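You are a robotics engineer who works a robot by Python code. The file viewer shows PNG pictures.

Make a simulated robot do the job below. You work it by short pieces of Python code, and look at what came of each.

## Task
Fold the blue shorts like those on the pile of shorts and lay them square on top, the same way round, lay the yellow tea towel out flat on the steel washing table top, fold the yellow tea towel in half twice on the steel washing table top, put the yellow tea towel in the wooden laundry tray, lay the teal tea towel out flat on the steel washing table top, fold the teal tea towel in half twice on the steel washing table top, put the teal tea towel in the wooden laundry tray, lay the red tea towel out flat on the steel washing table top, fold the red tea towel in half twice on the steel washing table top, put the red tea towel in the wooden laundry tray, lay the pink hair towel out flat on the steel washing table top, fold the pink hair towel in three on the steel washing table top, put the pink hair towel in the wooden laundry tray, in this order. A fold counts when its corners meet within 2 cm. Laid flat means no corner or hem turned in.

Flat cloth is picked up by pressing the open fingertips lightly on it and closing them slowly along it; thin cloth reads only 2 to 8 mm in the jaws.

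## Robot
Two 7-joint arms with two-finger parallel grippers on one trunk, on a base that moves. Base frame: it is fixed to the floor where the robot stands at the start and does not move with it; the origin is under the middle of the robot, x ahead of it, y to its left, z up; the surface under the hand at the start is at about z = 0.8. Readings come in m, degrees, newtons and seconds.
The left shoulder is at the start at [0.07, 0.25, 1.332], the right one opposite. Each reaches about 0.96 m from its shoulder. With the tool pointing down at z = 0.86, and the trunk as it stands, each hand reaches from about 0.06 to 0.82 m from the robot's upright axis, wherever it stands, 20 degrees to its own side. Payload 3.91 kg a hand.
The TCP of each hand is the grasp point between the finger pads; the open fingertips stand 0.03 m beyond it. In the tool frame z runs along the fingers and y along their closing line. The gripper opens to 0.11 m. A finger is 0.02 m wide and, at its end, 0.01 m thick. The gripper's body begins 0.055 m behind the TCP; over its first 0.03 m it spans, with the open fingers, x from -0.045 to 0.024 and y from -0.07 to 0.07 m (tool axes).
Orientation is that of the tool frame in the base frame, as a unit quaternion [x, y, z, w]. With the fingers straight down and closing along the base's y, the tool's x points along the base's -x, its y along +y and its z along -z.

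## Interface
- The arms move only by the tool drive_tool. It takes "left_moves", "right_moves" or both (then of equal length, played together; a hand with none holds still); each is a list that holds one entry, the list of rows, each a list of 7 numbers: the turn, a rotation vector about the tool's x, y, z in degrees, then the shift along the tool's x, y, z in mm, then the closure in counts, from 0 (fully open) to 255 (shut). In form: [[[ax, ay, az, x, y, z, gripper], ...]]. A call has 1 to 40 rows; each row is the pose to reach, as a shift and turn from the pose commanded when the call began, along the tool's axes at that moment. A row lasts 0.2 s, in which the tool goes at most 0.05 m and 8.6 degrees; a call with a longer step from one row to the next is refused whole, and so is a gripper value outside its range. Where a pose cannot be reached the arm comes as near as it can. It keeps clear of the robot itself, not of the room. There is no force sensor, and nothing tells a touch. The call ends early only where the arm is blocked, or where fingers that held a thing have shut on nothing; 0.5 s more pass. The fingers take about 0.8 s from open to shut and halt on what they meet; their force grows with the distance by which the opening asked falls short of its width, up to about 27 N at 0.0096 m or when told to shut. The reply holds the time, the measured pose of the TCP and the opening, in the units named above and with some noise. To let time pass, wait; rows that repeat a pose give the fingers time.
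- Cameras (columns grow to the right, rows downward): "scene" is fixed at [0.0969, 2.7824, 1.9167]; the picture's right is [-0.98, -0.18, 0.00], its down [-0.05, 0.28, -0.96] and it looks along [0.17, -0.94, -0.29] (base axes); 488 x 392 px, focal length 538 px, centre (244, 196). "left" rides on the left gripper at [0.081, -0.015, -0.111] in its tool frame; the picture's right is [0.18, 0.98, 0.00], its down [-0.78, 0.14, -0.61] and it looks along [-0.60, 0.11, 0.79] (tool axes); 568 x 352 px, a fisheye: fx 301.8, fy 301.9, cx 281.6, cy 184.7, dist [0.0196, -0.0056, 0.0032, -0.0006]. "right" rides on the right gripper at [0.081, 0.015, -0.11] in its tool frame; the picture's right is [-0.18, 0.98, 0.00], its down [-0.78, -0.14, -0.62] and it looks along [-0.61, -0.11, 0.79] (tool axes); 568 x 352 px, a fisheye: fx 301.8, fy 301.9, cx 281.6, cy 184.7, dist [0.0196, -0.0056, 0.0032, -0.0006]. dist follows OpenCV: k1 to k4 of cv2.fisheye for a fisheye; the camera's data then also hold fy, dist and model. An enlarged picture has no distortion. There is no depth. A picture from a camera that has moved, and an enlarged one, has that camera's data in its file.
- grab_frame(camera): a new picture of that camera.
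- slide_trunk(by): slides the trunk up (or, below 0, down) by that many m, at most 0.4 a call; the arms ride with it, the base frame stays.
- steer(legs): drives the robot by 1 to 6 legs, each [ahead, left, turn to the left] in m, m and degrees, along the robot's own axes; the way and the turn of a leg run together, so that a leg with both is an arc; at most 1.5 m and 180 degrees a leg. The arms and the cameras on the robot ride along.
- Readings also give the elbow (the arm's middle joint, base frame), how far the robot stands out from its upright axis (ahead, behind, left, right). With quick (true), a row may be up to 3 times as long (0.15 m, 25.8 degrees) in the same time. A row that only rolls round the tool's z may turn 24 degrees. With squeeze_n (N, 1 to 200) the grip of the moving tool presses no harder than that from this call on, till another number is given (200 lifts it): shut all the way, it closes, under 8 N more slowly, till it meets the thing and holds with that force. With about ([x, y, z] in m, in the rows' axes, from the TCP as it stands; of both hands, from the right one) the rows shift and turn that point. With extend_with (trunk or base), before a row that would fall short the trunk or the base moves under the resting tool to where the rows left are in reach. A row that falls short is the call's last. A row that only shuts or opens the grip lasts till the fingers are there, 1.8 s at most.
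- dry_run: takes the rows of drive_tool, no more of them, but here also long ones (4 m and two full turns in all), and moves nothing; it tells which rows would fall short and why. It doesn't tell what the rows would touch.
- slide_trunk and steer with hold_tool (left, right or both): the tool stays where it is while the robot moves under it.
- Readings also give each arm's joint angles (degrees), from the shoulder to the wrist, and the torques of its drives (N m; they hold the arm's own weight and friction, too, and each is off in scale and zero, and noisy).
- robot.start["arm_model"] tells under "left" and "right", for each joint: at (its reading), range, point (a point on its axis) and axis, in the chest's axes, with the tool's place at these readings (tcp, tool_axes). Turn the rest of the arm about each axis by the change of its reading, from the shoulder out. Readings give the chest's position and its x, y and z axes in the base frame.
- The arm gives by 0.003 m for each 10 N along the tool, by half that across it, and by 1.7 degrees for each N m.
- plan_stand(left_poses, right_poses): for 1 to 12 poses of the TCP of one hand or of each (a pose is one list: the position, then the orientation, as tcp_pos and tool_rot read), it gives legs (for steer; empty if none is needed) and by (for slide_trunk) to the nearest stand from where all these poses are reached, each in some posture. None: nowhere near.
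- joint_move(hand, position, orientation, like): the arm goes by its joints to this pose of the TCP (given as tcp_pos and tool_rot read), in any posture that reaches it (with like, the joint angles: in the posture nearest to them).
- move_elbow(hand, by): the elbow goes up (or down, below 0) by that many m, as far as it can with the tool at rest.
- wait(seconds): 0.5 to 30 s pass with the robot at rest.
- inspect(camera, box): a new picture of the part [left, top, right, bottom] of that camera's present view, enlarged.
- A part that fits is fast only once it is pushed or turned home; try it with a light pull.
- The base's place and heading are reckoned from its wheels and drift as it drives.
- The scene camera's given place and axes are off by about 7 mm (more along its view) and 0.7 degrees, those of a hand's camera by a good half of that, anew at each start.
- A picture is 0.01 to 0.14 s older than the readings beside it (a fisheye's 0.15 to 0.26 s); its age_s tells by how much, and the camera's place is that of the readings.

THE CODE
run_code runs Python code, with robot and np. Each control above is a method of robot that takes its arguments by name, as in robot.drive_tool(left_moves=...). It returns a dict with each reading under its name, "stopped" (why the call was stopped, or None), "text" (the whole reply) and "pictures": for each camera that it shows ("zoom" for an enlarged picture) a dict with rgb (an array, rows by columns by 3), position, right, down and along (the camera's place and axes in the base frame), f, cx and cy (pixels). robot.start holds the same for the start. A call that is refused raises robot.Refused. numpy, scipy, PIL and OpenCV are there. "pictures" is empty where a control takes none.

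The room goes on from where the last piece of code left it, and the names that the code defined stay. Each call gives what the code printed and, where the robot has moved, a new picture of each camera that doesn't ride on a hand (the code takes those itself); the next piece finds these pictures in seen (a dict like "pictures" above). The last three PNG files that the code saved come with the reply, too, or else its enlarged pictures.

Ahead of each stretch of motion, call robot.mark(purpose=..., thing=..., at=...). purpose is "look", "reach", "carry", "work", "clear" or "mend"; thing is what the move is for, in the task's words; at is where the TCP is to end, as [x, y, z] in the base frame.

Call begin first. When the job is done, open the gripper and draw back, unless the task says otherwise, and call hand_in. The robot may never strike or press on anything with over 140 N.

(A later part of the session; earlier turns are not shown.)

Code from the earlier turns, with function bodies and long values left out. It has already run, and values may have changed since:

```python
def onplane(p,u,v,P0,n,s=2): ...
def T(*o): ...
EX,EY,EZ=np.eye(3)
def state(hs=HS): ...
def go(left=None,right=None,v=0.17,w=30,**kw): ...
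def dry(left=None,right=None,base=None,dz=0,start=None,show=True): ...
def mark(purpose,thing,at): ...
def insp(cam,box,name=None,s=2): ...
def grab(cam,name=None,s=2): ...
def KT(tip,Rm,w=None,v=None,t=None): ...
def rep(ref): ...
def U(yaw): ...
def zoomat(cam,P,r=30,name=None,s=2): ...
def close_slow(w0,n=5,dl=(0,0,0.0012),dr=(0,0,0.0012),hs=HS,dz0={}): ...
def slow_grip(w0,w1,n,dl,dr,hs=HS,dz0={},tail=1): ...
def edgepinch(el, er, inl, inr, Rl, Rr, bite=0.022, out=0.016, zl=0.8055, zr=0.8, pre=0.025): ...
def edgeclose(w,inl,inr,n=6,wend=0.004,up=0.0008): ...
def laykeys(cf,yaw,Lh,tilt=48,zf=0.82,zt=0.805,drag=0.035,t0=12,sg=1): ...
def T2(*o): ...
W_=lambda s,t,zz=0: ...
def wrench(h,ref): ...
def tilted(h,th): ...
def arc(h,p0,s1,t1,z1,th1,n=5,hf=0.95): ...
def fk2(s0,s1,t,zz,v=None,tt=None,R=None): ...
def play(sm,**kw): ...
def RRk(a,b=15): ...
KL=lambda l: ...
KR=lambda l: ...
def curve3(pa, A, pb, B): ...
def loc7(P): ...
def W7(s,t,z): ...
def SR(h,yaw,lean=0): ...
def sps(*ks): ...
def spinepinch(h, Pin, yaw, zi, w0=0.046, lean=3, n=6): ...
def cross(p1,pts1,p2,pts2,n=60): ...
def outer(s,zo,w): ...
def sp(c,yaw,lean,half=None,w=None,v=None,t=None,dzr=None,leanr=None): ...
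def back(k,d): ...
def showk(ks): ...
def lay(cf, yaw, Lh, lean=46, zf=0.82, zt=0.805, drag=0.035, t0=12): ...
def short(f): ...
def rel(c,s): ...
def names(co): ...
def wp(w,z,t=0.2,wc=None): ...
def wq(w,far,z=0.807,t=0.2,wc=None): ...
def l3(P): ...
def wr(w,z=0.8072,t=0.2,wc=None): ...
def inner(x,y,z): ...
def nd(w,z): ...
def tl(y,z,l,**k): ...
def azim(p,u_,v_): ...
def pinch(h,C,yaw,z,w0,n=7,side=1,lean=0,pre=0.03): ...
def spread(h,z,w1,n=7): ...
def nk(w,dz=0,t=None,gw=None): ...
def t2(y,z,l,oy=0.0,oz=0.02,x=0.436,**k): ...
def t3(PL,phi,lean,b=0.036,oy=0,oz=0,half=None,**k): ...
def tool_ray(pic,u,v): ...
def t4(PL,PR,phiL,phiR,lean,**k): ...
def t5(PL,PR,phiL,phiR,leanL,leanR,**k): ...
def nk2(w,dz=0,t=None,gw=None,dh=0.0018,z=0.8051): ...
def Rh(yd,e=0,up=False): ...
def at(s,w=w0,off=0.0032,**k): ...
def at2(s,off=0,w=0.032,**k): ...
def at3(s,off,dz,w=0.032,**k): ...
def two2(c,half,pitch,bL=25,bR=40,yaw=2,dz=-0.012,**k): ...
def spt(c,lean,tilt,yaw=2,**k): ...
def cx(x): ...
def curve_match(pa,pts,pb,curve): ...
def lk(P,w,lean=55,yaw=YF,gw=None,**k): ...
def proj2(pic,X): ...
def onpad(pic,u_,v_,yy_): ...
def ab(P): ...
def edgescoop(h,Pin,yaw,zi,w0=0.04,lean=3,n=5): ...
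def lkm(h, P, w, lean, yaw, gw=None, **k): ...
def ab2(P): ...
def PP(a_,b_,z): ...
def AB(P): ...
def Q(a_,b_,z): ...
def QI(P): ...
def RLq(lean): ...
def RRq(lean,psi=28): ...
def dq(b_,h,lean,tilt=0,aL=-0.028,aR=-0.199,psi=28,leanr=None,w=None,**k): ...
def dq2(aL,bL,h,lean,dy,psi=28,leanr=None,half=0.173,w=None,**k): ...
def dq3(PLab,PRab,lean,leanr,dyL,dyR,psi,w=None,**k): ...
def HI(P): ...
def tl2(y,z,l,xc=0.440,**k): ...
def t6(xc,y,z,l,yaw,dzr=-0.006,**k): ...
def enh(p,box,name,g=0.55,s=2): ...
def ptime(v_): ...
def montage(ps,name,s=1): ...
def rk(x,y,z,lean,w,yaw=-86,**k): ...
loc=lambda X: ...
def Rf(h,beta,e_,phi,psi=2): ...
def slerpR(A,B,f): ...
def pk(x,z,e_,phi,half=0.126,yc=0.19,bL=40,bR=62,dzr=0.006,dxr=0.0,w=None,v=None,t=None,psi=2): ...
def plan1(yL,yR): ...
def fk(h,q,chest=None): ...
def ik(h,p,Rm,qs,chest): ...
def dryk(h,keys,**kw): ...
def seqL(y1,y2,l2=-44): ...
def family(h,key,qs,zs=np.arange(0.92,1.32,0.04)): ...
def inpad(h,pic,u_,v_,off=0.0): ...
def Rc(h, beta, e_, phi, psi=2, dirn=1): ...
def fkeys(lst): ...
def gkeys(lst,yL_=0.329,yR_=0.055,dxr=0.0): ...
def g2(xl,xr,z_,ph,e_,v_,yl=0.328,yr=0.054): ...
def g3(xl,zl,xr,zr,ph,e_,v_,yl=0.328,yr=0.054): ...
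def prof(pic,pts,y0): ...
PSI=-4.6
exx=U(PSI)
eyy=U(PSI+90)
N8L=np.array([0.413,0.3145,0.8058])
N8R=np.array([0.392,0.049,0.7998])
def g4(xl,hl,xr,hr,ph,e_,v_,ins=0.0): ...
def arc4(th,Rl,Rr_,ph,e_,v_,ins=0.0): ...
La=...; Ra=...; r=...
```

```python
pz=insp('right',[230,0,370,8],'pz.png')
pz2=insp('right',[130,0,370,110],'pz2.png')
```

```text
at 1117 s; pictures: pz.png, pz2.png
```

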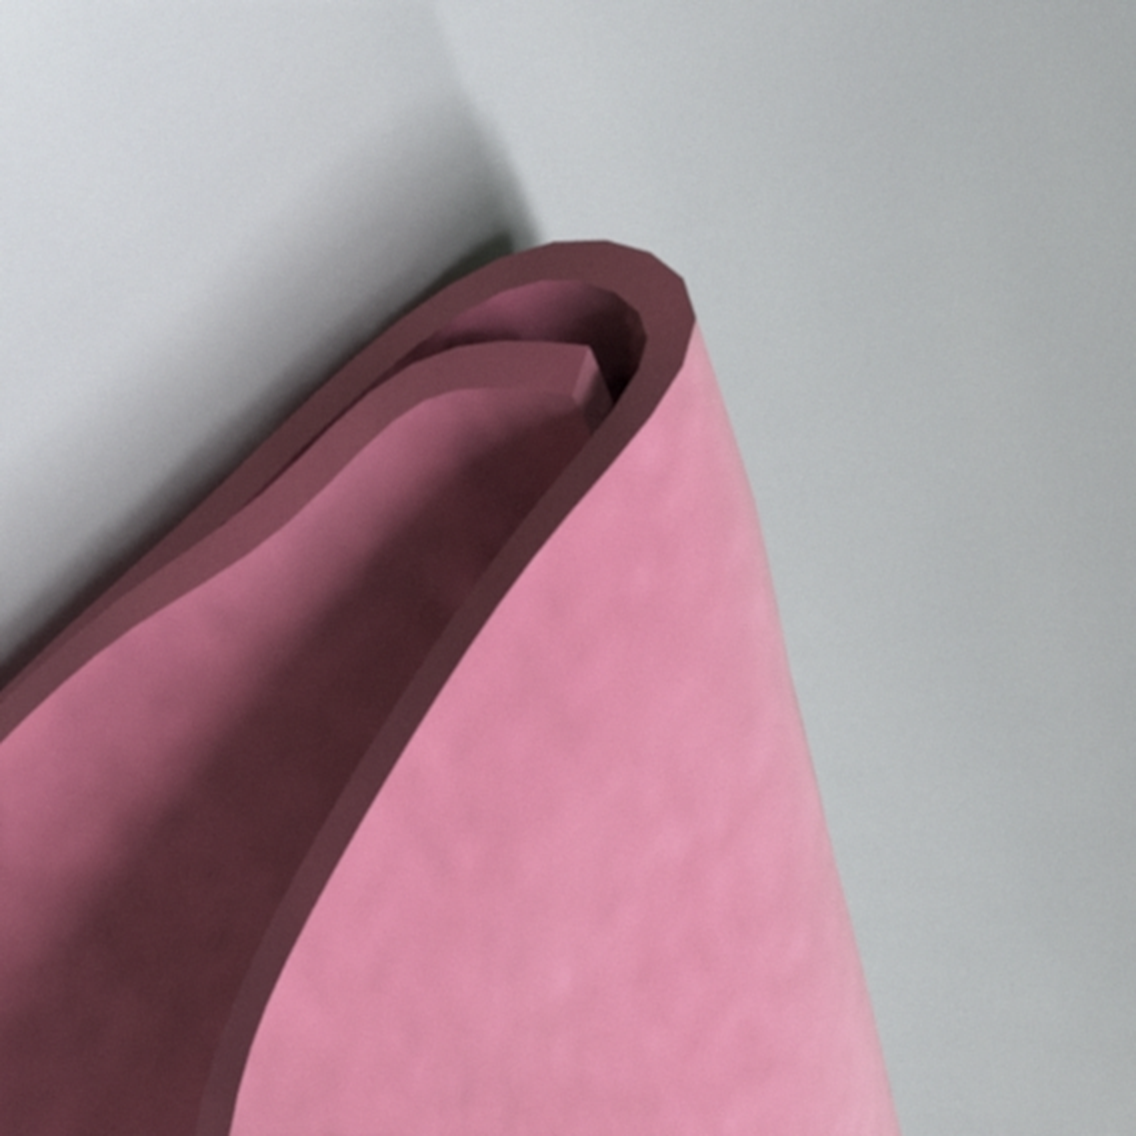

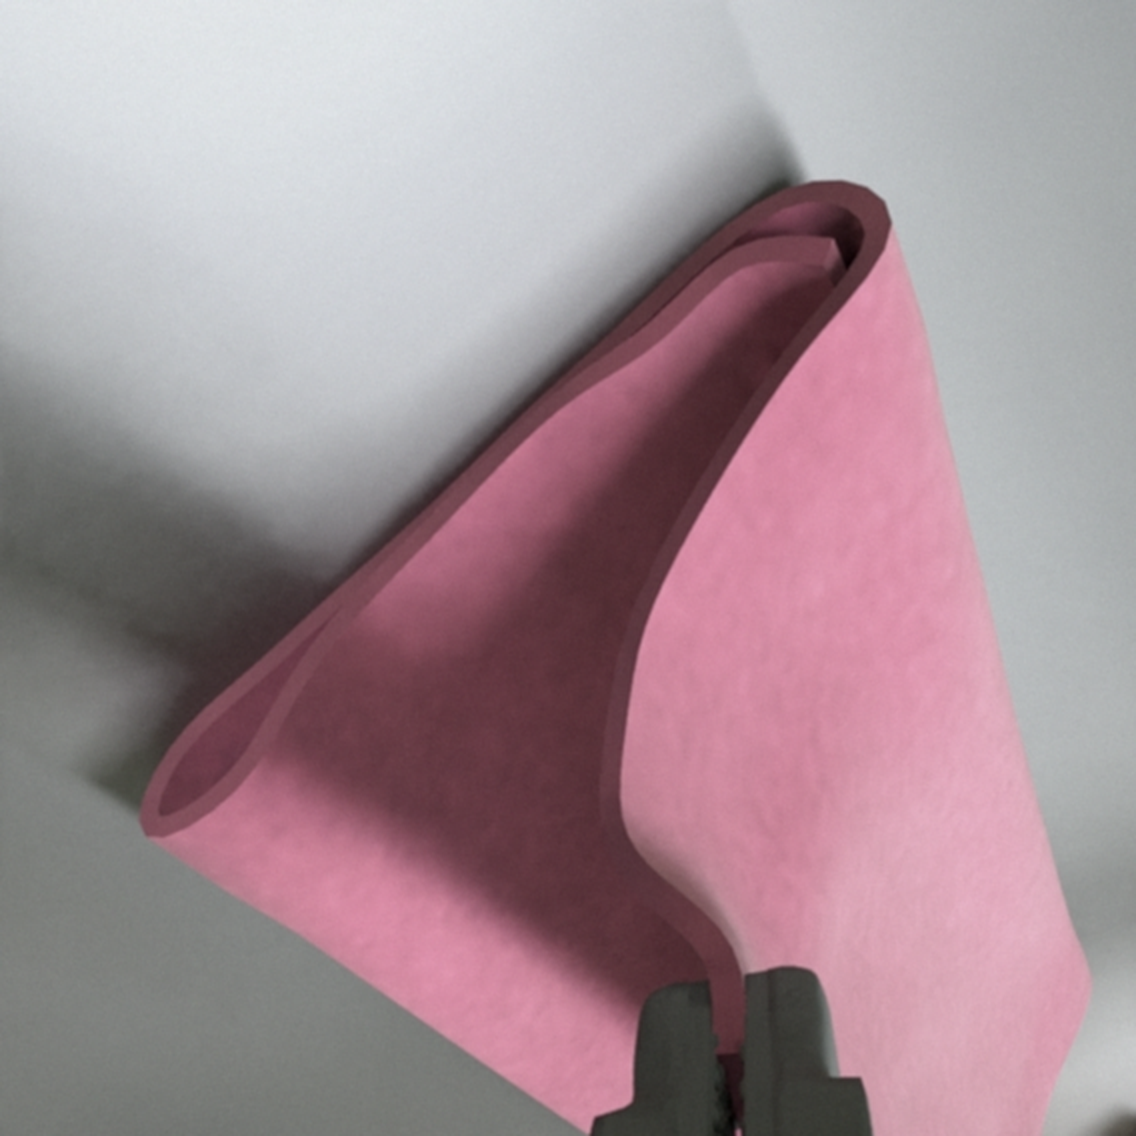

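```python
def prof2(pic,pts,off,N=N8R,sg=-1):
    P0=N+sg*eyy*off
    P_=np.array([onplane(pic,a,b,P0,eyy) for a,b in pts])
    s_=np.r_[0,np.cumsum(np.linalg.norm(np.diff(P_,axis=0),axis=1))]
    print(off); print(np.c_[(P_-N)@exx,P_[:,2]-N[2],s_].round(4)); return P_
pts=[(830,252),(770,248),(720,265),(660,325),(560,395),(440,510),(345,600),(300,670),(262,745),(215,795),(170,825),(150,822),(155,790),(200,725),(300,635),(520,425),(700,258),(770,205),(820,190),(860,198),(878,225),(868,262),(830,310),(770,385),(700,500),(640,610),(615,720),(612,810),(640,865),(700,925),(725,975),(728,1053)]
for off in [0.012,0.016]: prof2(pz2,pts,off)
```

```text
0.012
[[ 0.0089  0.0158  0.    ]
 [ 0.014   0.0046  0.0123]
 [ 0.0211 -0.0012  0.0214]
 [ 0.0348 -0.0003  0.0352]
 [ 0.0548 -0.005   0.0556]
 [ 0.0834 -0.0044  0.0843]
 [ 0.1068 -0.0041  0.1077]
 [ 0.1208  0.0019  0.1229]
 [ 0.134   0.0102  0.1385]
 [ 0.1463  0.0116  0.1509]
 [ 0.1568  0.0092  0.1616]
 [ 0.1602  0.0047  0.1673]
 [ 0.1566 -0.0012  0.1742]
 [ 0.1427 -0.0063  0.189 ]
 [ 0.1174 -0.0056  0.2144]
 [ 0.0632 -0.0065  0.2685]
 [ 0.0222 -0.0063  0.3095]
 [ 0.0085 -0.0038  0.3235]
 [ 0.0019  0.0023  0.3325]
 [-0.0005  0.0109  0.3414]
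 [ 0.0013  0.0188  0.3496]
 [ 0.0068  0.0238  0.357 ]
 [ 0.0161  0.0262  0.3665]
 [ 0.0306  0.0298  0.3815]
 [ 0.0507  0.0389  0.4035]
 [ 0.0688  0.0484  0.424 ]
 [ 0.0824  0.0627  0.4437]
 [ 0.091   0.0761  0.4597]
 [ 0.0925  0.0876  0.4712]
 [ 0.0908  0.1027  0.4864]
 [ 0.0921  0.1117  0.4955]
 [ 0.0979  0.1216  0.507 ]]
0.016
[[ 0.0113  0.0214  0.    ]
 [ 0.0162  0.0106  0.0119]
 [ 0.023   0.005   0.0207]
 [ 0.0364  0.0059  0.0341]
 [ 0.0557  0.0013  0.0539]
 [ 0.0835  0.0019  0.0817]
 [ 0.1061  0.0022  0.1044]
 [ 0.1197  0.008   0.1191]
 [ 0.1325  0.0161  0.1342]
 [ 0.1444  0.0174  0.1463]
 [ 0.1546  0.0151  0.1567]
 [ 0.1579  0.0107  0.1622]
 [ 0.1544  0.005   0.1689]
 [ 0.141   0.0001  0.1832]
 [ 0.1164  0.0008  0.2078]
 [ 0.0639 -0.0002  0.2603]
 [ 0.0241  0.      0.3001]
 [ 0.0108  0.0024  0.3136]
 [ 0.0044  0.0084  0.3223]
 [ 0.002   0.0167  0.3309]
 [ 0.0039  0.0244  0.3389]
 [ 0.0092  0.0293  0.346 ]
 [ 0.0181  0.0316  0.3553]
 [ 0.0322  0.0351  0.3698]
 [ 0.0517  0.0439  0.3912]
 [ 0.0693  0.0531  0.411 ]
 [ 0.0825  0.067   0.4302]
 [ 0.0908  0.08    0.4456]
 [ 0.0922  0.0911  0.4568]
 [ 0.0906  0.1057  0.4715]
 [ 0.0919  0.1145  0.4804]
 [ 0.0975  0.124   0.4915]]
at 1117 s; pictures: none, as the robot has not moved
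```

```python
La,Ra=sps(g4(0.112,0.078,0.120,0.082,156,-35,0.08),g4(0.129,0.052,0.137,0.051,172,-43,0.06),g4(0.136,0.037,0.144,0.031,180,-47,0.04))
r=dry(La,Ra); print(r['text'][:300])
if 'every row' in r['text']:
    mark('work','pink hair towel',[0.555,0.03,0.85])
    go(La,Ra); state()
    pz=insp('right',[290,0,390,8],'pz.png'); pz2=insp('right',[180,0,420,180],'pz2.png'); ps=insp('scene',[219,244,263,278],'ps.png')
```

```text
9 rows: every row is in reach
every row is in reach
left p [0.5662 0.3111 0.8647] dev mm [-0.  -2.8 -0. ] rot 0.3 w 0.0043 q [ 52.  24. -62.  66. -86. 103. 157.] elb [0.38 0.56 1.05]
right p [0.5518 0.0239 0.8519] dev mm [ 0.5 -0.5 -0.8] rot 0.4 w 0.0027 q [  42.   27.  -49.   75.   88. -102.  -13.] elb [ 0.34 -0.25  1.01]
t 1119.5 chest [0.0174, 0.1577, 1.2702] base [0.0071, 0.1577, 0.7]
at 1119 s; pictures: scene, pz.png, pz2.png, ps.png
```

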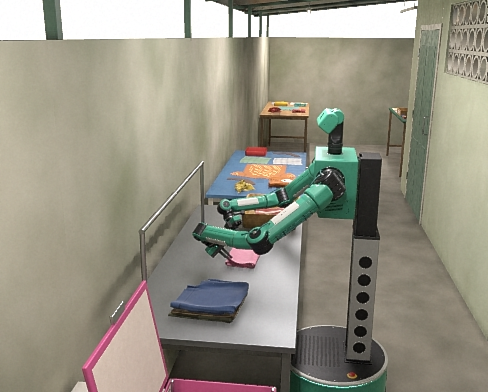

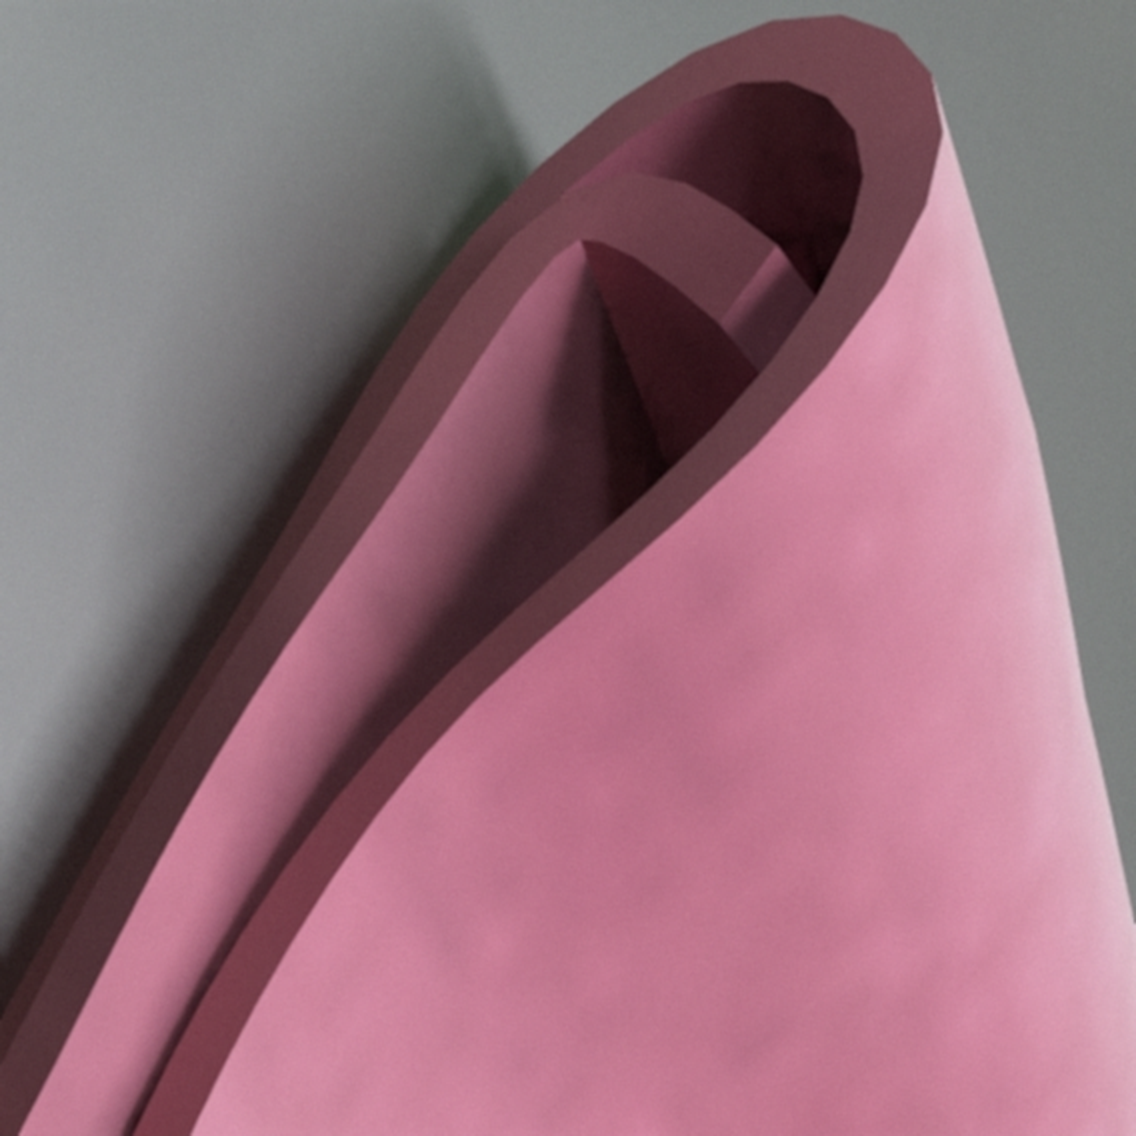

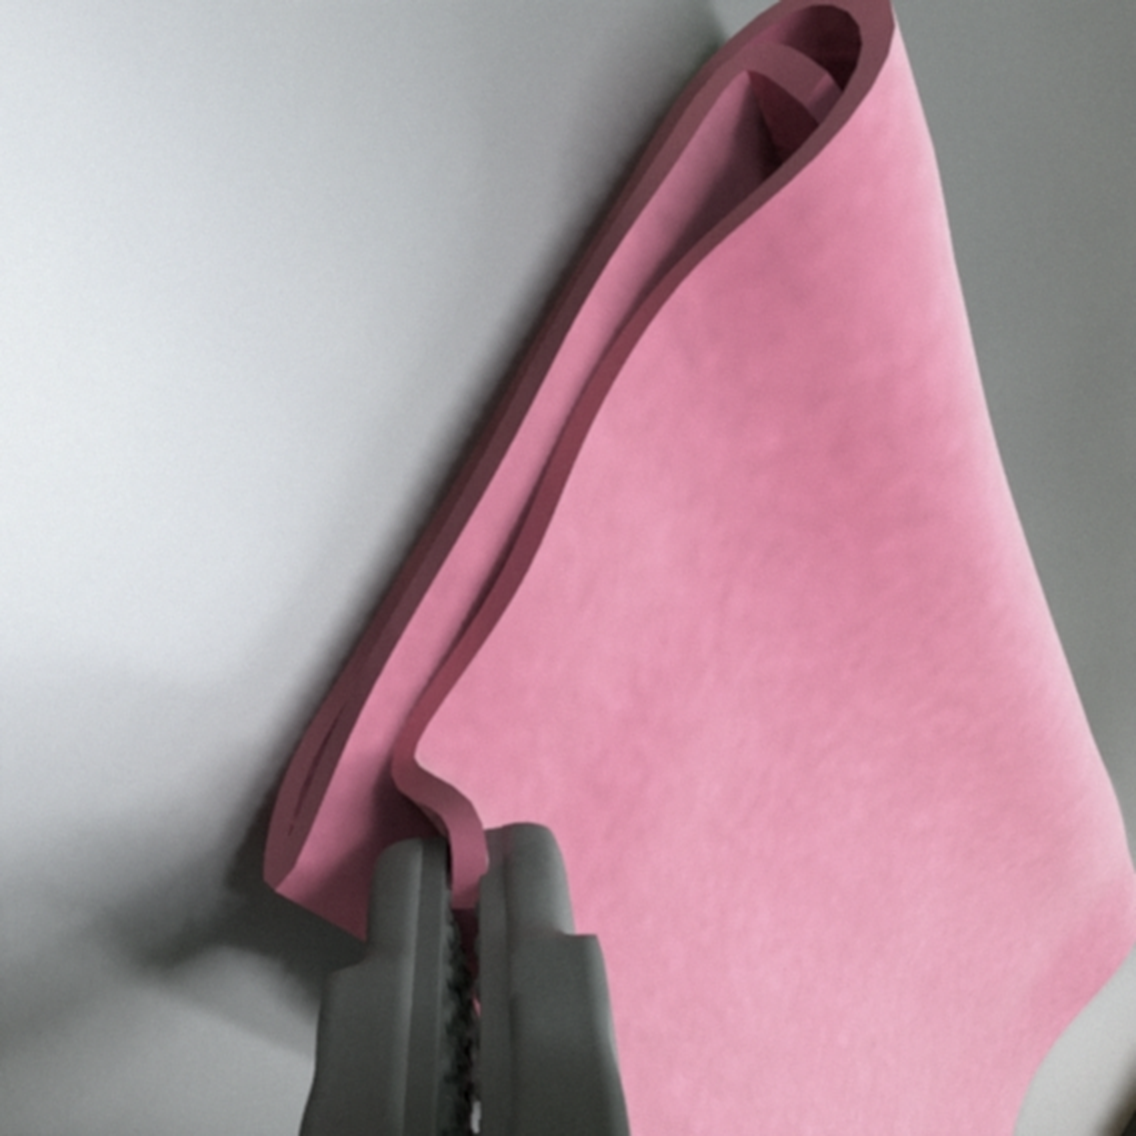

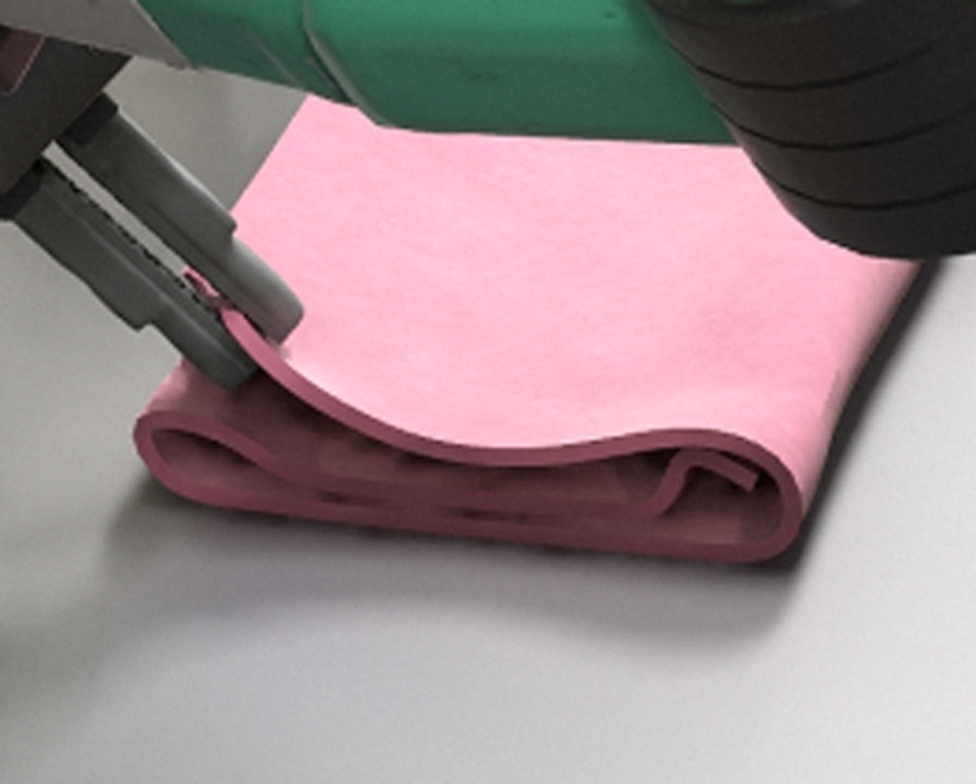

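```python
pts=[(817,82),(790,58),(760,50),(730,65),(680,135),(600,255),(520,400),(440,545),(370,665),(325,755),(300,830),(283,878),(272,850),(285,775),(330,695),(430,540),(590,250),(680,115),(740,45),(790,5),(830,-10),(865,0),(880,35),(870,85),(825,150),(760,205),(680,275),(605,375),(560,470),(520,565),(460,660),(415,720),(403,765),(425,790),(460,815),(470,860),(466,908)]
for off in [0.014,0.017]: prof2(pz2,pts,off)
print('inner corner by two views',T((pz,725,325),(pz_old,573,400)) if 'pz_old' in globals() else '')
```

```text
0.014
[[ 0.0239  0.0226  0.    ]
 [ 0.0184  0.015   0.0094]
 [ 0.0156  0.0081  0.0168]
 [ 0.0174  0.0037  0.0215]
 [ 0.0294  0.0016  0.0338]
 [ 0.0506 -0.0007  0.055 ]
 [ 0.0763 -0.0001  0.0808]
 [ 0.1017  0.0006  0.1062]
 [ 0.1227  0.0004  0.1272]
 [ 0.1379  0.0018  0.1425]
 [ 0.1497  0.0055  0.1549]
 [ 0.1572  0.0076  0.1626]
 [ 0.1541  0.0021  0.1689]
 [ 0.1429 -0.0043  0.1817]
 [ 0.1289 -0.0045  0.1958]
 [ 0.1012 -0.0021  0.2236]
 [ 0.0494 -0.0035  0.2754]
 [ 0.0255 -0.0008  0.2995]
 [ 0.0137  0.0034  0.312 ]
 [ 0.008   0.009   0.32  ]
 [ 0.0069  0.0152  0.3263]
 [ 0.0104  0.0228  0.3347]
 [ 0.0176  0.029   0.3441]
 [ 0.0262  0.0321  0.3533]
 [ 0.0363  0.0308  0.3635]
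 [ 0.0444  0.0249  0.3735]
 [ 0.0553  0.0176  0.3866]
 [ 0.0719  0.0143  0.4035]
 [ 0.0876  0.016   0.4194]
 [ 0.103   0.0187  0.435 ]
 [ 0.1186  0.0176  0.4506]
 [ 0.1288  0.0156  0.461 ]
 [ 0.1355  0.0182  0.4682]
 [ 0.1378  0.0247  0.4751]
 [ 0.1394  0.033   0.4836]
 [ 0.1445  0.0387  0.4912]
 [ 0.1504  0.0422  0.498 ]]
0.017
[[ 0.0279  0.026   0.    ]
 [ 0.0226  0.0186  0.0091]
 [ 0.0198  0.0119  0.0163]
 [ 0.0215  0.0076  0.0209]
 [ 0.0333  0.0056  0.0328]
 [ 0.0538  0.0033  0.0535]
 [ 0.0788  0.004   0.0786]
 [ 0.1036  0.0046  0.1033]
 [ 0.1239  0.0044  0.1236]
 [ 0.1387  0.0057  0.1385]
 [ 0.1502  0.0093  0.1505]
 [ 0.1574  0.0114  0.158 ]
 [ 0.1545  0.006   0.1641]
 [ 0.1436 -0.0002  0.1767]
 [ 0.13   -0.0004  0.1903]
 [ 0.103   0.002   0.2174]
 [ 0.0527  0.0006  0.2677]
 [ 0.0294  0.0032  0.2911]
 [ 0.018   0.0073  0.3033]
 [ 0.0124  0.0128  0.3111]
 [ 0.0114  0.0188  0.3172]
 [ 0.0148  0.0262  0.3253]
 [ 0.0218  0.0322  0.3345]
 [ 0.0301  0.0352  0.3435]
 [ 0.04    0.0339  0.3534]
 [ 0.0478  0.0283  0.3631]
 [ 0.0584  0.0212  0.3758]
 [ 0.0745  0.0179  0.3923]
 [ 0.0899  0.0196  0.4077]
 [ 0.1048  0.0222  0.4228]
 [ 0.12    0.0212  0.4381]
 [ 0.1299  0.0192  0.4482]
 [ 0.1364  0.0217  0.4551]
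 [ 0.1387  0.028   0.4619]
 [ 0.1402  0.0361  0.4701]
 [ 0.1451  0.0416  0.4775]
 [ 0.1508  0.0451  0.4841]]
inner corner by two views
at 1119 s; pictures: none, as the robot has not moved
```

```python
La,Ra=sps(g4(0.118,0.066,0.124,0.070,165,-40,0.08),g4(0.090,0.100,0.096,0.108,140,-26,0.1),g4(0.056,0.122,0.058,0.134,116,-12,0.08))
r=dry(La,Ra); print(r['text'][:300])
if 'every row' in r['text']:
    mark('mend','pink hair towel',[0.455,0.03,0.96])
    go(La,Ra); state()
    pz2=insp('right',[110,0,370,30],'pz2.png'); pz=insp('right',[220,0,340,8],'pz.png');  ps=insp('scene',[219,244,263,278],'ps.png')
```

```text
9 rows: every row is in reach
every row is in reach
left p [0.4756 0.3242 0.9521] dev mm [ 0.5 -2.2 -0. ] rot 0.4 w 0.0043 q [ 41.  46. -52. 109. -89.  82. 146.] elb [0.27 0.69 1.06]
right p [0.4541 0.0264 0.9571] dev mm [ 0.7 -0.8 -1. ] rot 0.5 w 0.0027 q [ 28.  44. -39. 118.  81. -83. -20.] elb [ 0.25 -0.36  1.02]
t 1121.8 chest [0.0155, 0.158, 1.27] base [0.0071, 0.1577, 0.7]
at 1122 s; pictures: scene, pz2.png, pz.png, ps.png
```

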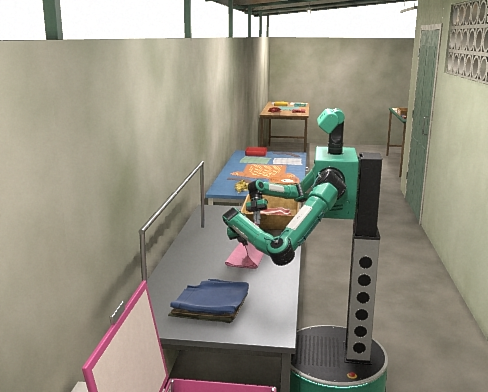

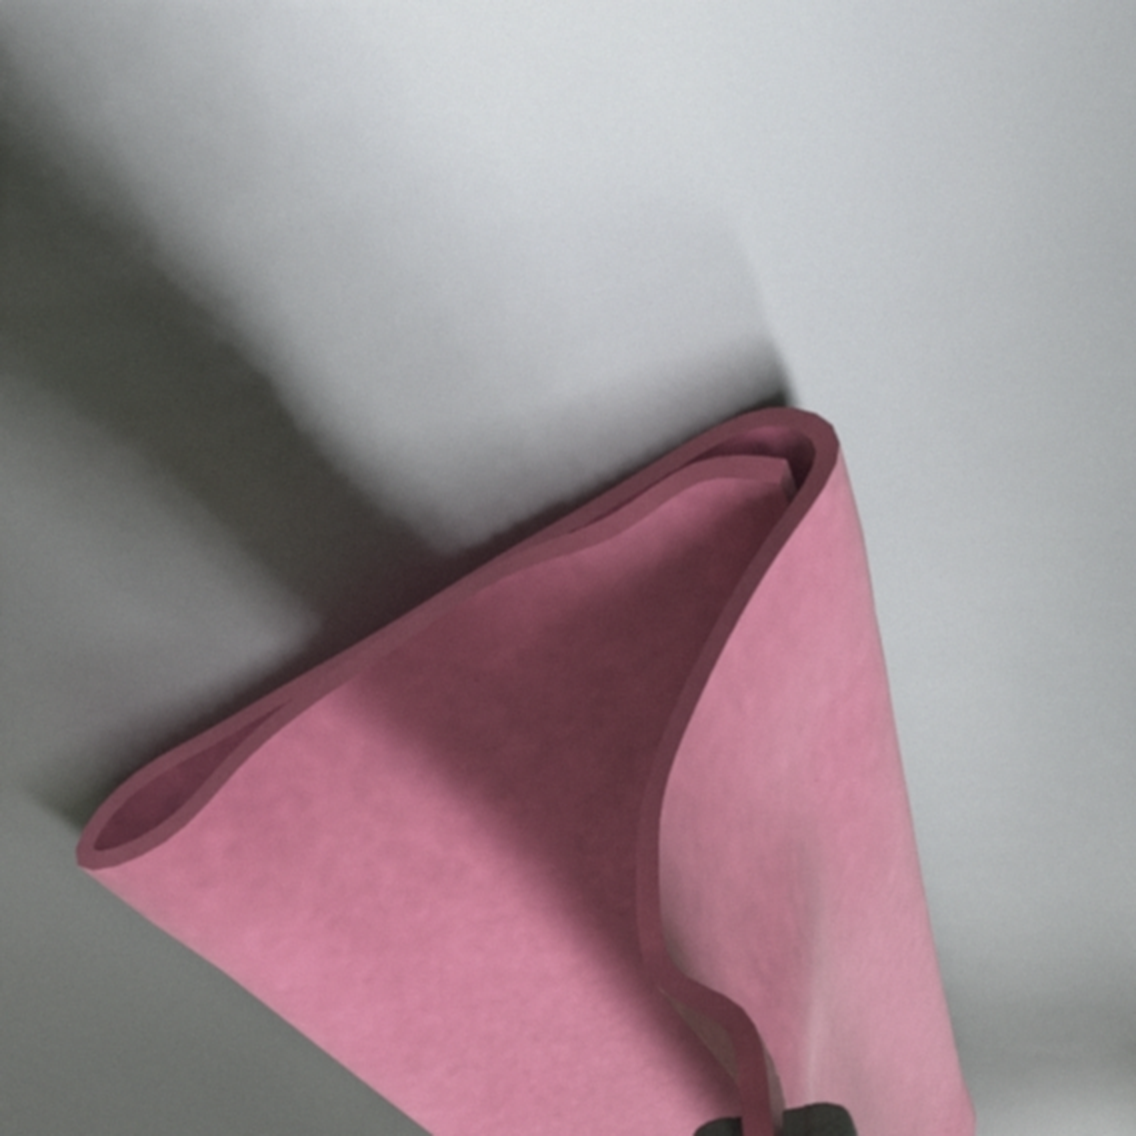

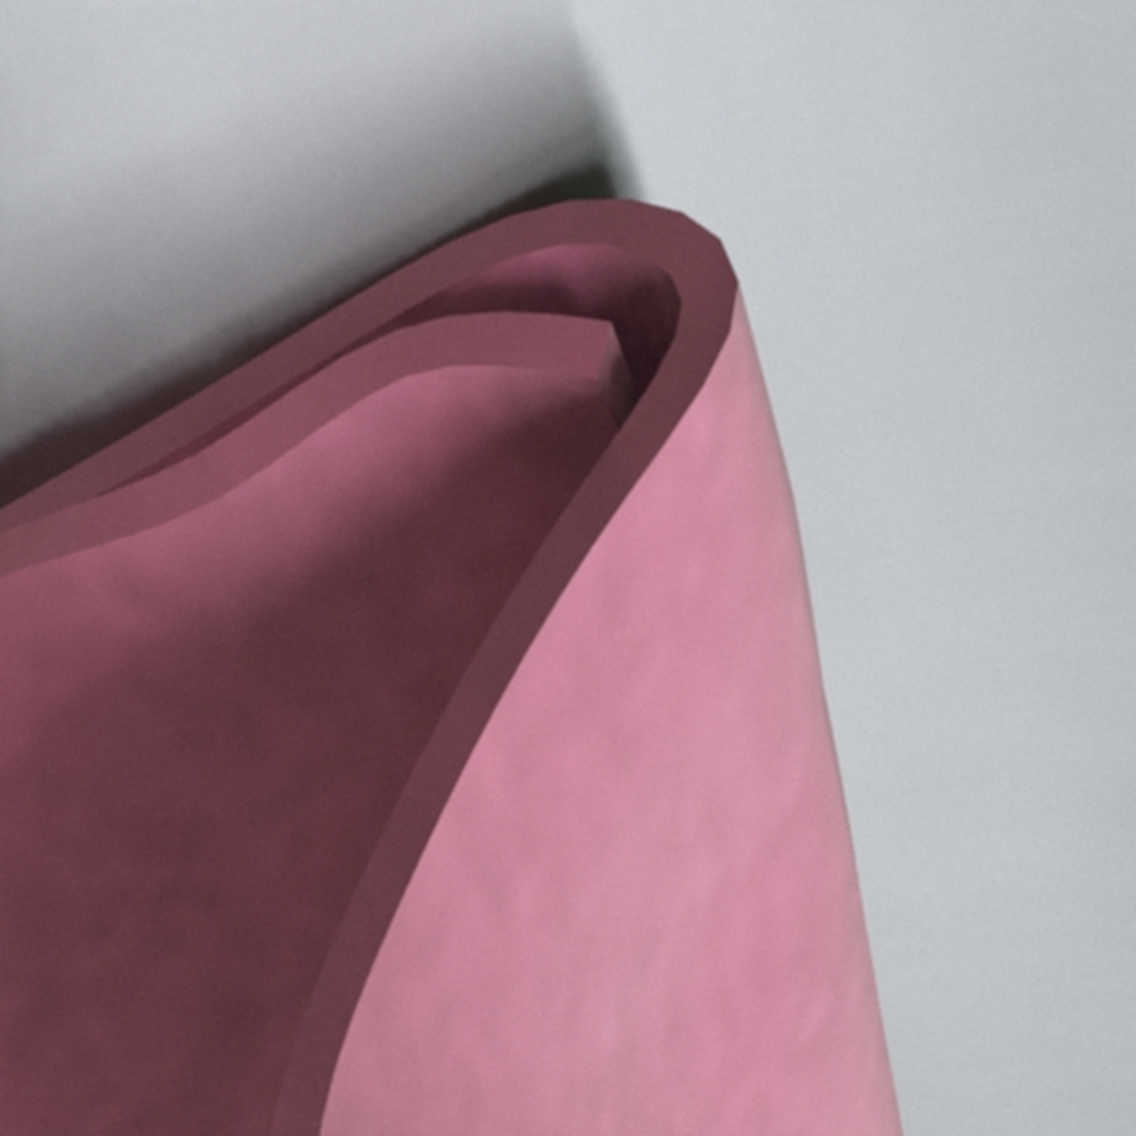

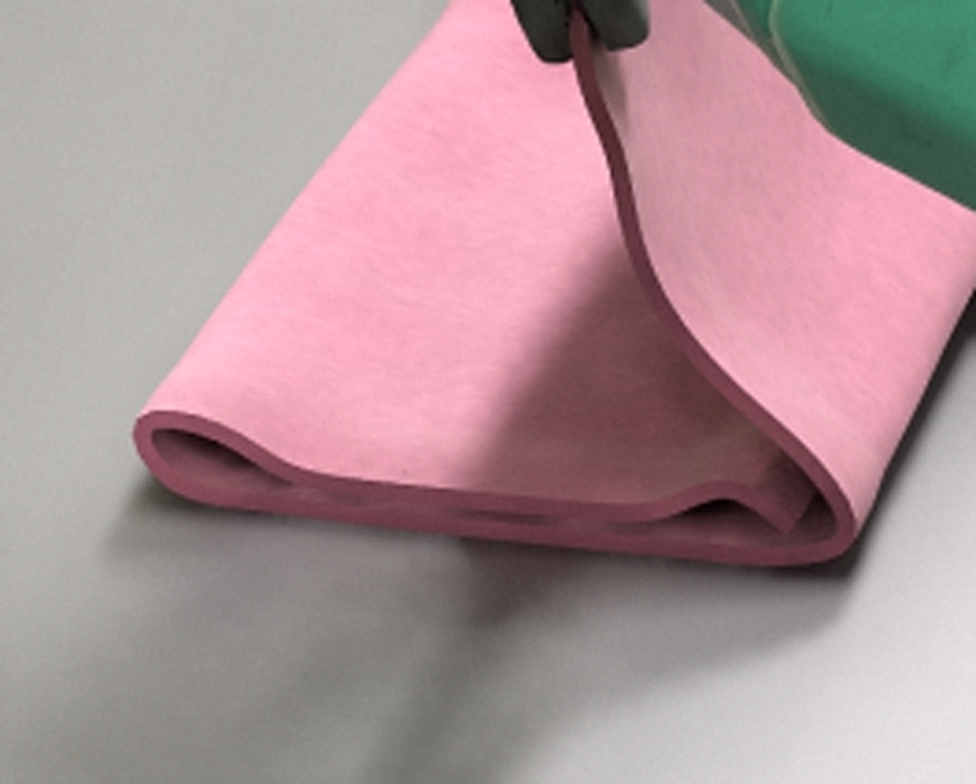

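```python
La,Ra=sps(g4(0.070,0.101,0.075,0.109,124,-17,0.07),g4(0.081,0.083,0.086,0.089,135,-24,0.06),g4(0.099,0.066,0.104,0.069,152,-34,0.06))
r=dry(La,Ra); print(r['text'][:300])
if 'every row' in r['text']:
    mark('work','pink hair towel',[0.55,0.03,0.85])
    go(La,Ra); state()
    pz2=insp('right',[150,0,400,120],'pz2.png'); pz=insp('right',[260,0,380,8],'pz.png');  ps=insp('scene',[219,244,263,278],'ps.png')
```

```text
7 rows: every row is in reach
every row is in reach
left p [0.5229 0.3177 0.8963] dev mm [ 0.  -2.3  0.1] rot 0.3 w 0.0043 q [ 46.  36. -58.  91. -89.  91. 156.] elb [0.32 0.63 1.05]
right p [0.5056 0.025  0.8916] dev mm [ 1.  -0.6 -1.6] rot 0.2 w 0.0027 q [ 34.  36. -44.  99.  83. -91. -13.] elb [ 0.29 -0.31  1.  ]
t 1123.8 chest [0.0168, 0.1579, 1.27] base [0.0071, 0.1577, 0.7]
at 1124 s; pictures: scene, pz2.png, pz.png, ps.png
```

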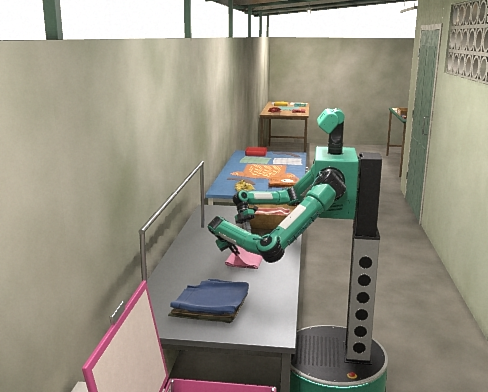

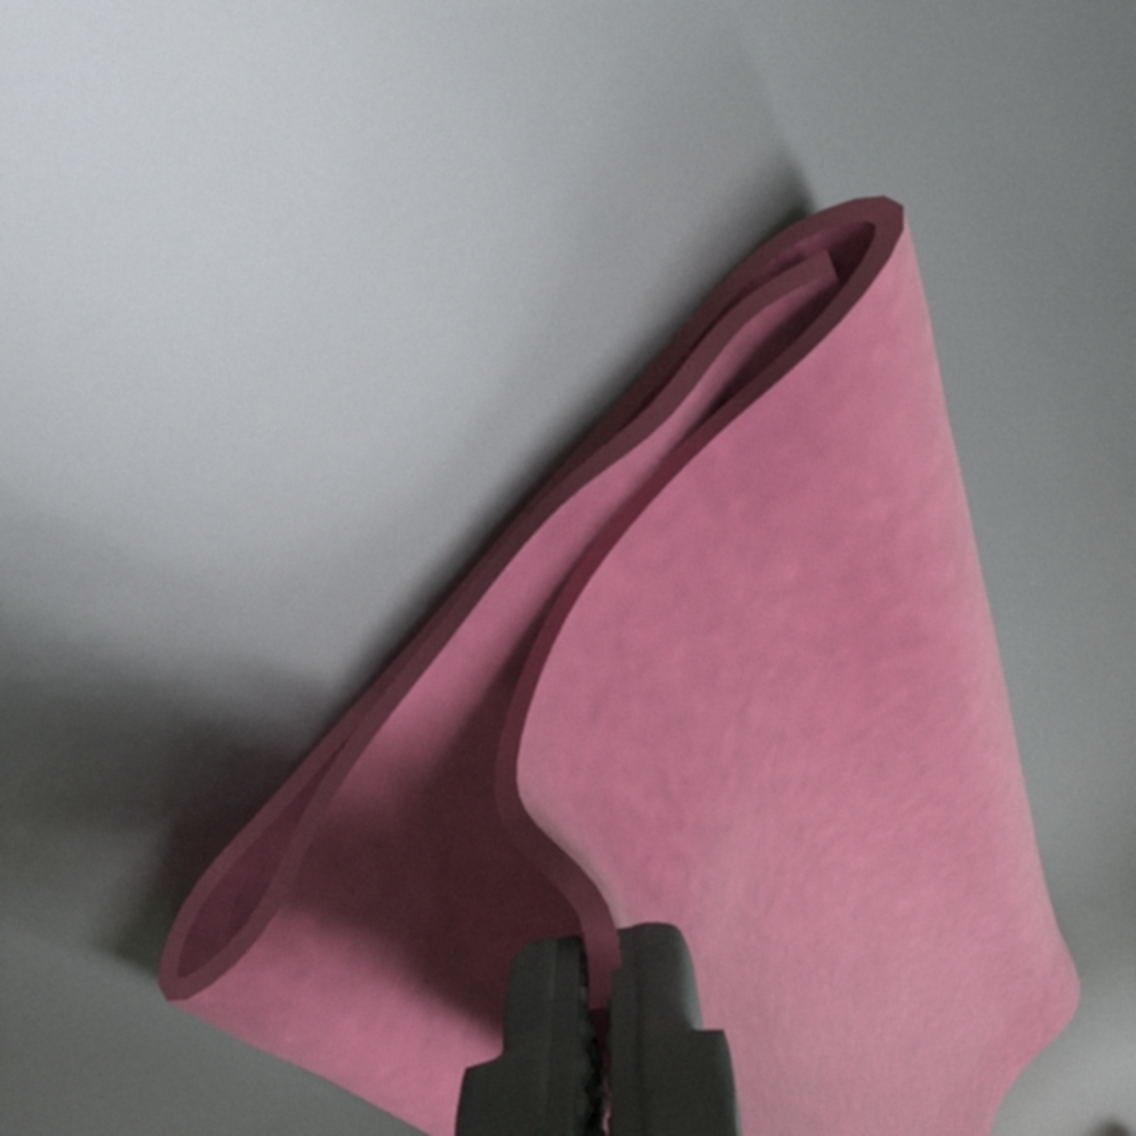

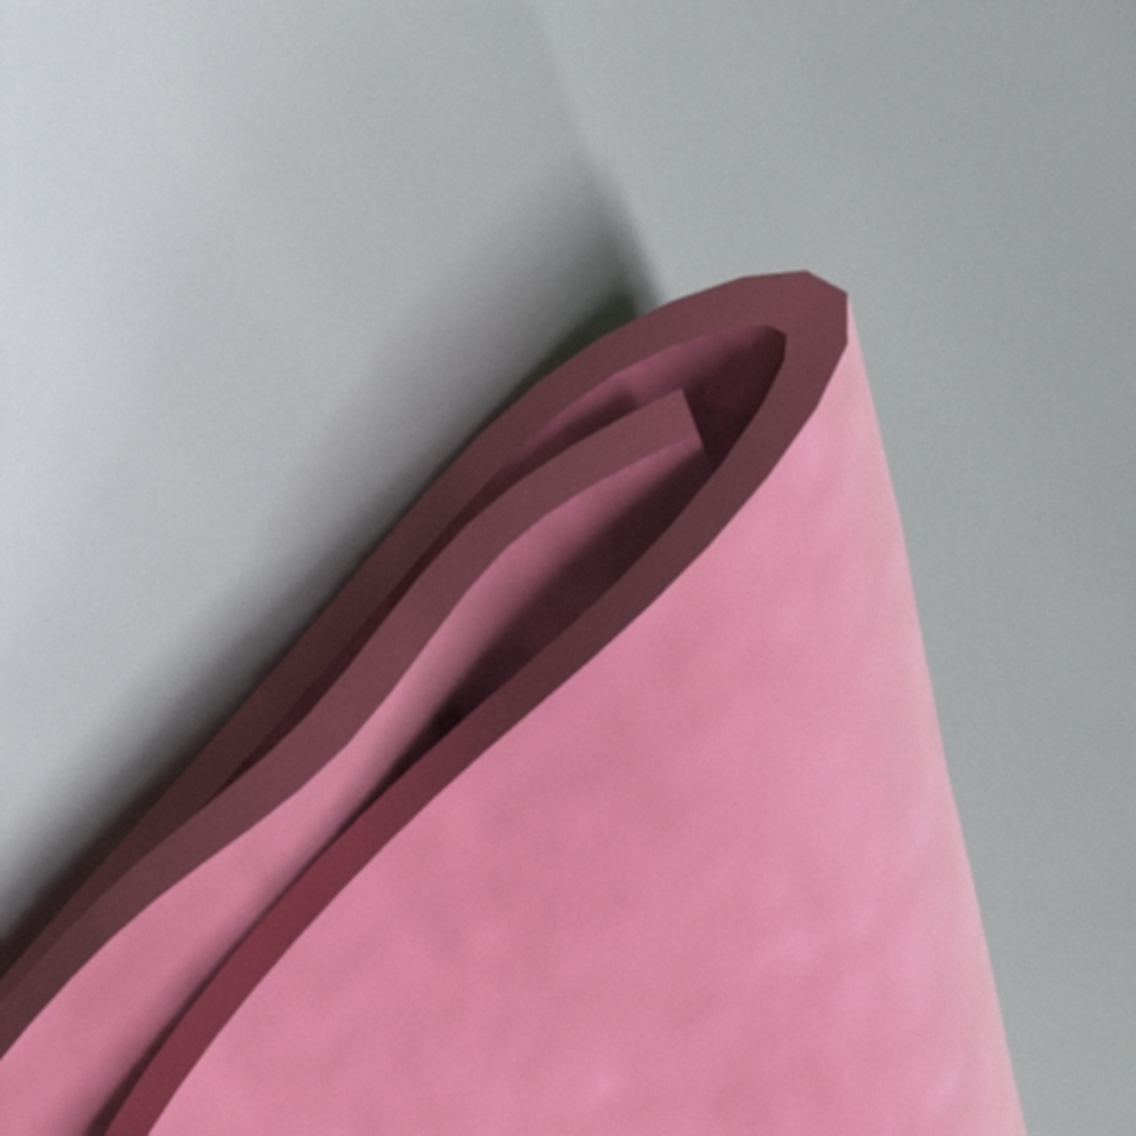

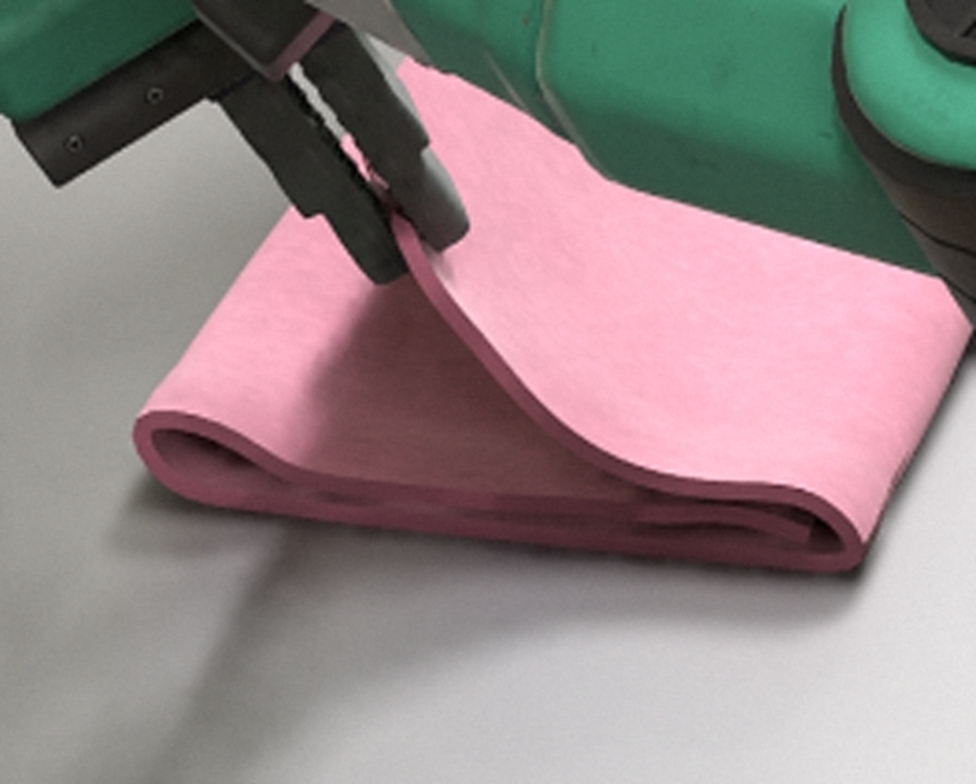

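```python
pts=[(828,267),(790,283),(740,315),(670,400),(560,495),(440,650),(350,755),(305,835),(265,910),(215,965),(180,988),(170,978),(180,925),(230,855),(330,745),(540,490),(700,325),(780,245),(840,215),(880,208),(890,222),(870,275),(820,330),(720,420),(620,520),(550,620),(512,720),(510,800),(545,850),(590,900),(603,950),(600,1010)]
for off in [0.016]: prof2(pz2,pts,off)
pl=insp('left',[200,0,440,120],'pl.png')
```

```text
0.016
[[ 0.0063  0.0156  0.    ]
 [ 0.0105  0.0115  0.0059]
 [ 0.0178  0.0076  0.0142]
 [ 0.0341  0.0086  0.0305]
 [ 0.0552  0.0037  0.0521]
 [ 0.0861  0.0069  0.0832]
 [ 0.1085  0.0074  0.1056]
 [ 0.1229  0.0124  0.1208]
 [ 0.136   0.0174  0.1349]
 [ 0.1485  0.0172  0.1474]
 [ 0.1559  0.0145  0.1553]
 [ 0.1565  0.0108  0.159 ]
 [ 0.1498  0.0034  0.169 ]
 [ 0.1353  0.0011  0.1837]
 [ 0.1098  0.0017  0.2092]
 [ 0.0563 -0.001   0.2628]
 [ 0.0217  0.0019  0.2975]
 [ 0.0056  0.0037  0.3137]
 [-0.0017  0.0097  0.3232]
 [-0.0045  0.0155  0.3297]
 [-0.003   0.0193  0.3337]
 [ 0.0053  0.0238  0.3432]
 [ 0.0154  0.0237  0.3532]
 [ 0.0333  0.0205  0.3715]
 [ 0.0535  0.0187  0.3917]
 [ 0.0717  0.022   0.4102]
 [ 0.0869  0.0308  0.4277]
 [ 0.0957  0.042   0.442 ]
 [ 0.0974  0.0539  0.4541]
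 [ 0.098   0.0663  0.4664]
 [ 0.1015  0.0738  0.4748]
 [ 0.1072  0.0803  0.4834]]
at 1124 s; pictures: pl.png
```

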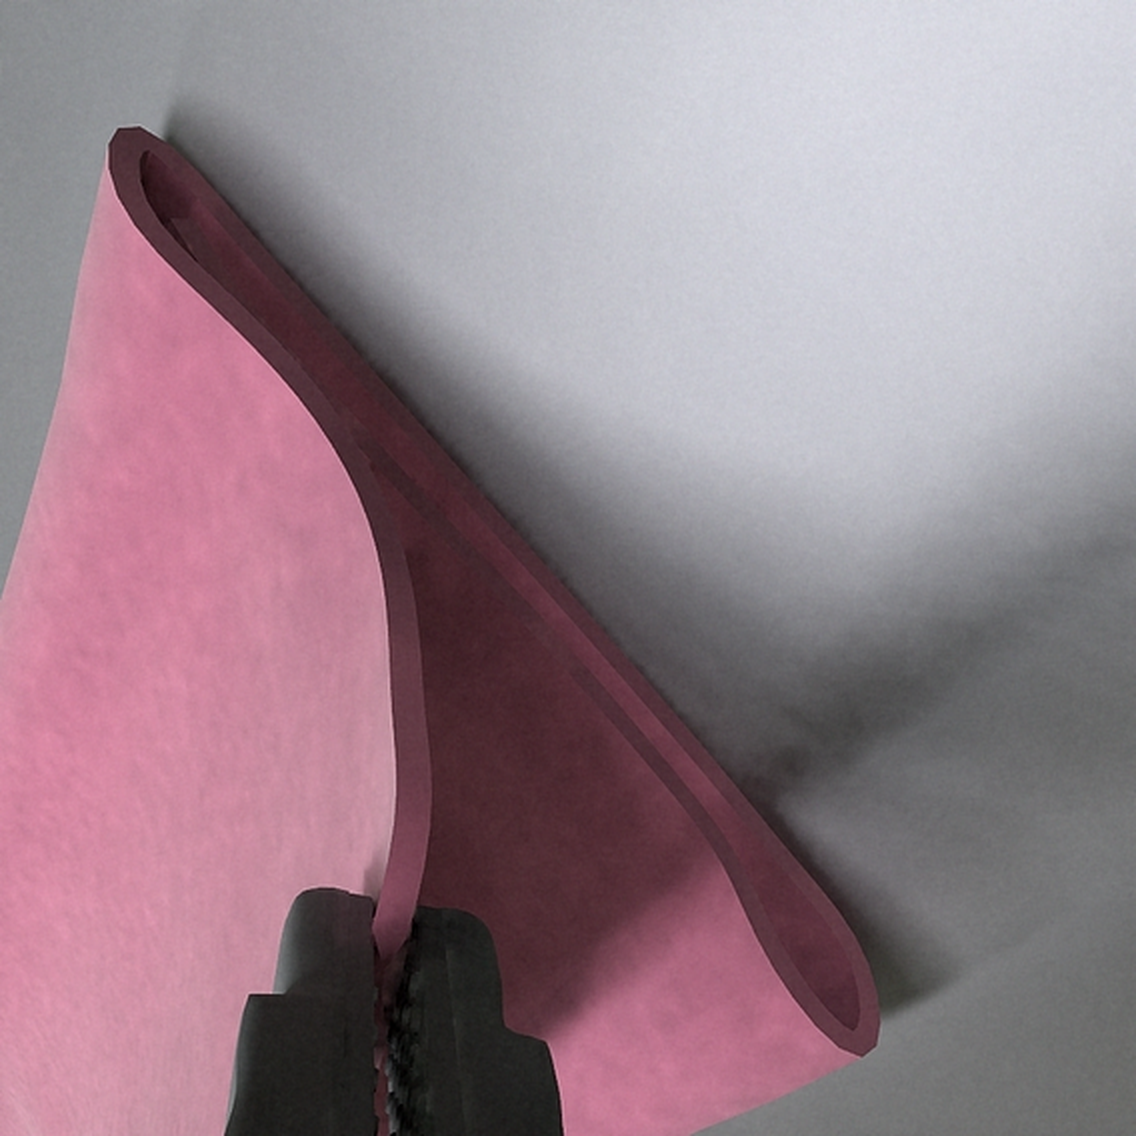

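```python
La,Ra=sps(g4(0.117,0.050,0.123,0.049,168,-42,0.05),g4(0.130,0.036,0.139,0.031,180,-47,0.04))
r=dry(La,Ra); print(r['text'][:300])
if 'every row' in r['text']:
    go(La,Ra); state()
    pz2=insp('right',[180,0,420,150],'pz2.png'); pl=insp('left',[160,0,400,150],'pl.png');  ps=insp('scene',[219,244,263,278],'ps.png')
```

```text
7 rows: every row is in reach
every row is in reach
left p [0.5598 0.3124 0.8636] dev mm [-0.4 -2.1 -0.1] rot 0.2 w 0.0043 q [ 52.  25. -63.  68. -85. 102. 158.] elb [0.37 0.57 1.05]
right p [0.5464 0.024  0.852 ] dev mm [ 0.1 -0.8 -0.7] rot 0.3 w 0.0027 q [  41.   27.  -48.   76.   88. -101.  -12.] elb [ 0.34 -0.26  1.  ]
t 1125.6 chest [0.0175, 0.1578, 1.27] base [0.0071, 0.1577, 0.7]
at 1126 s; pictures: scene, pz2.png, pl.png, ps.png
```

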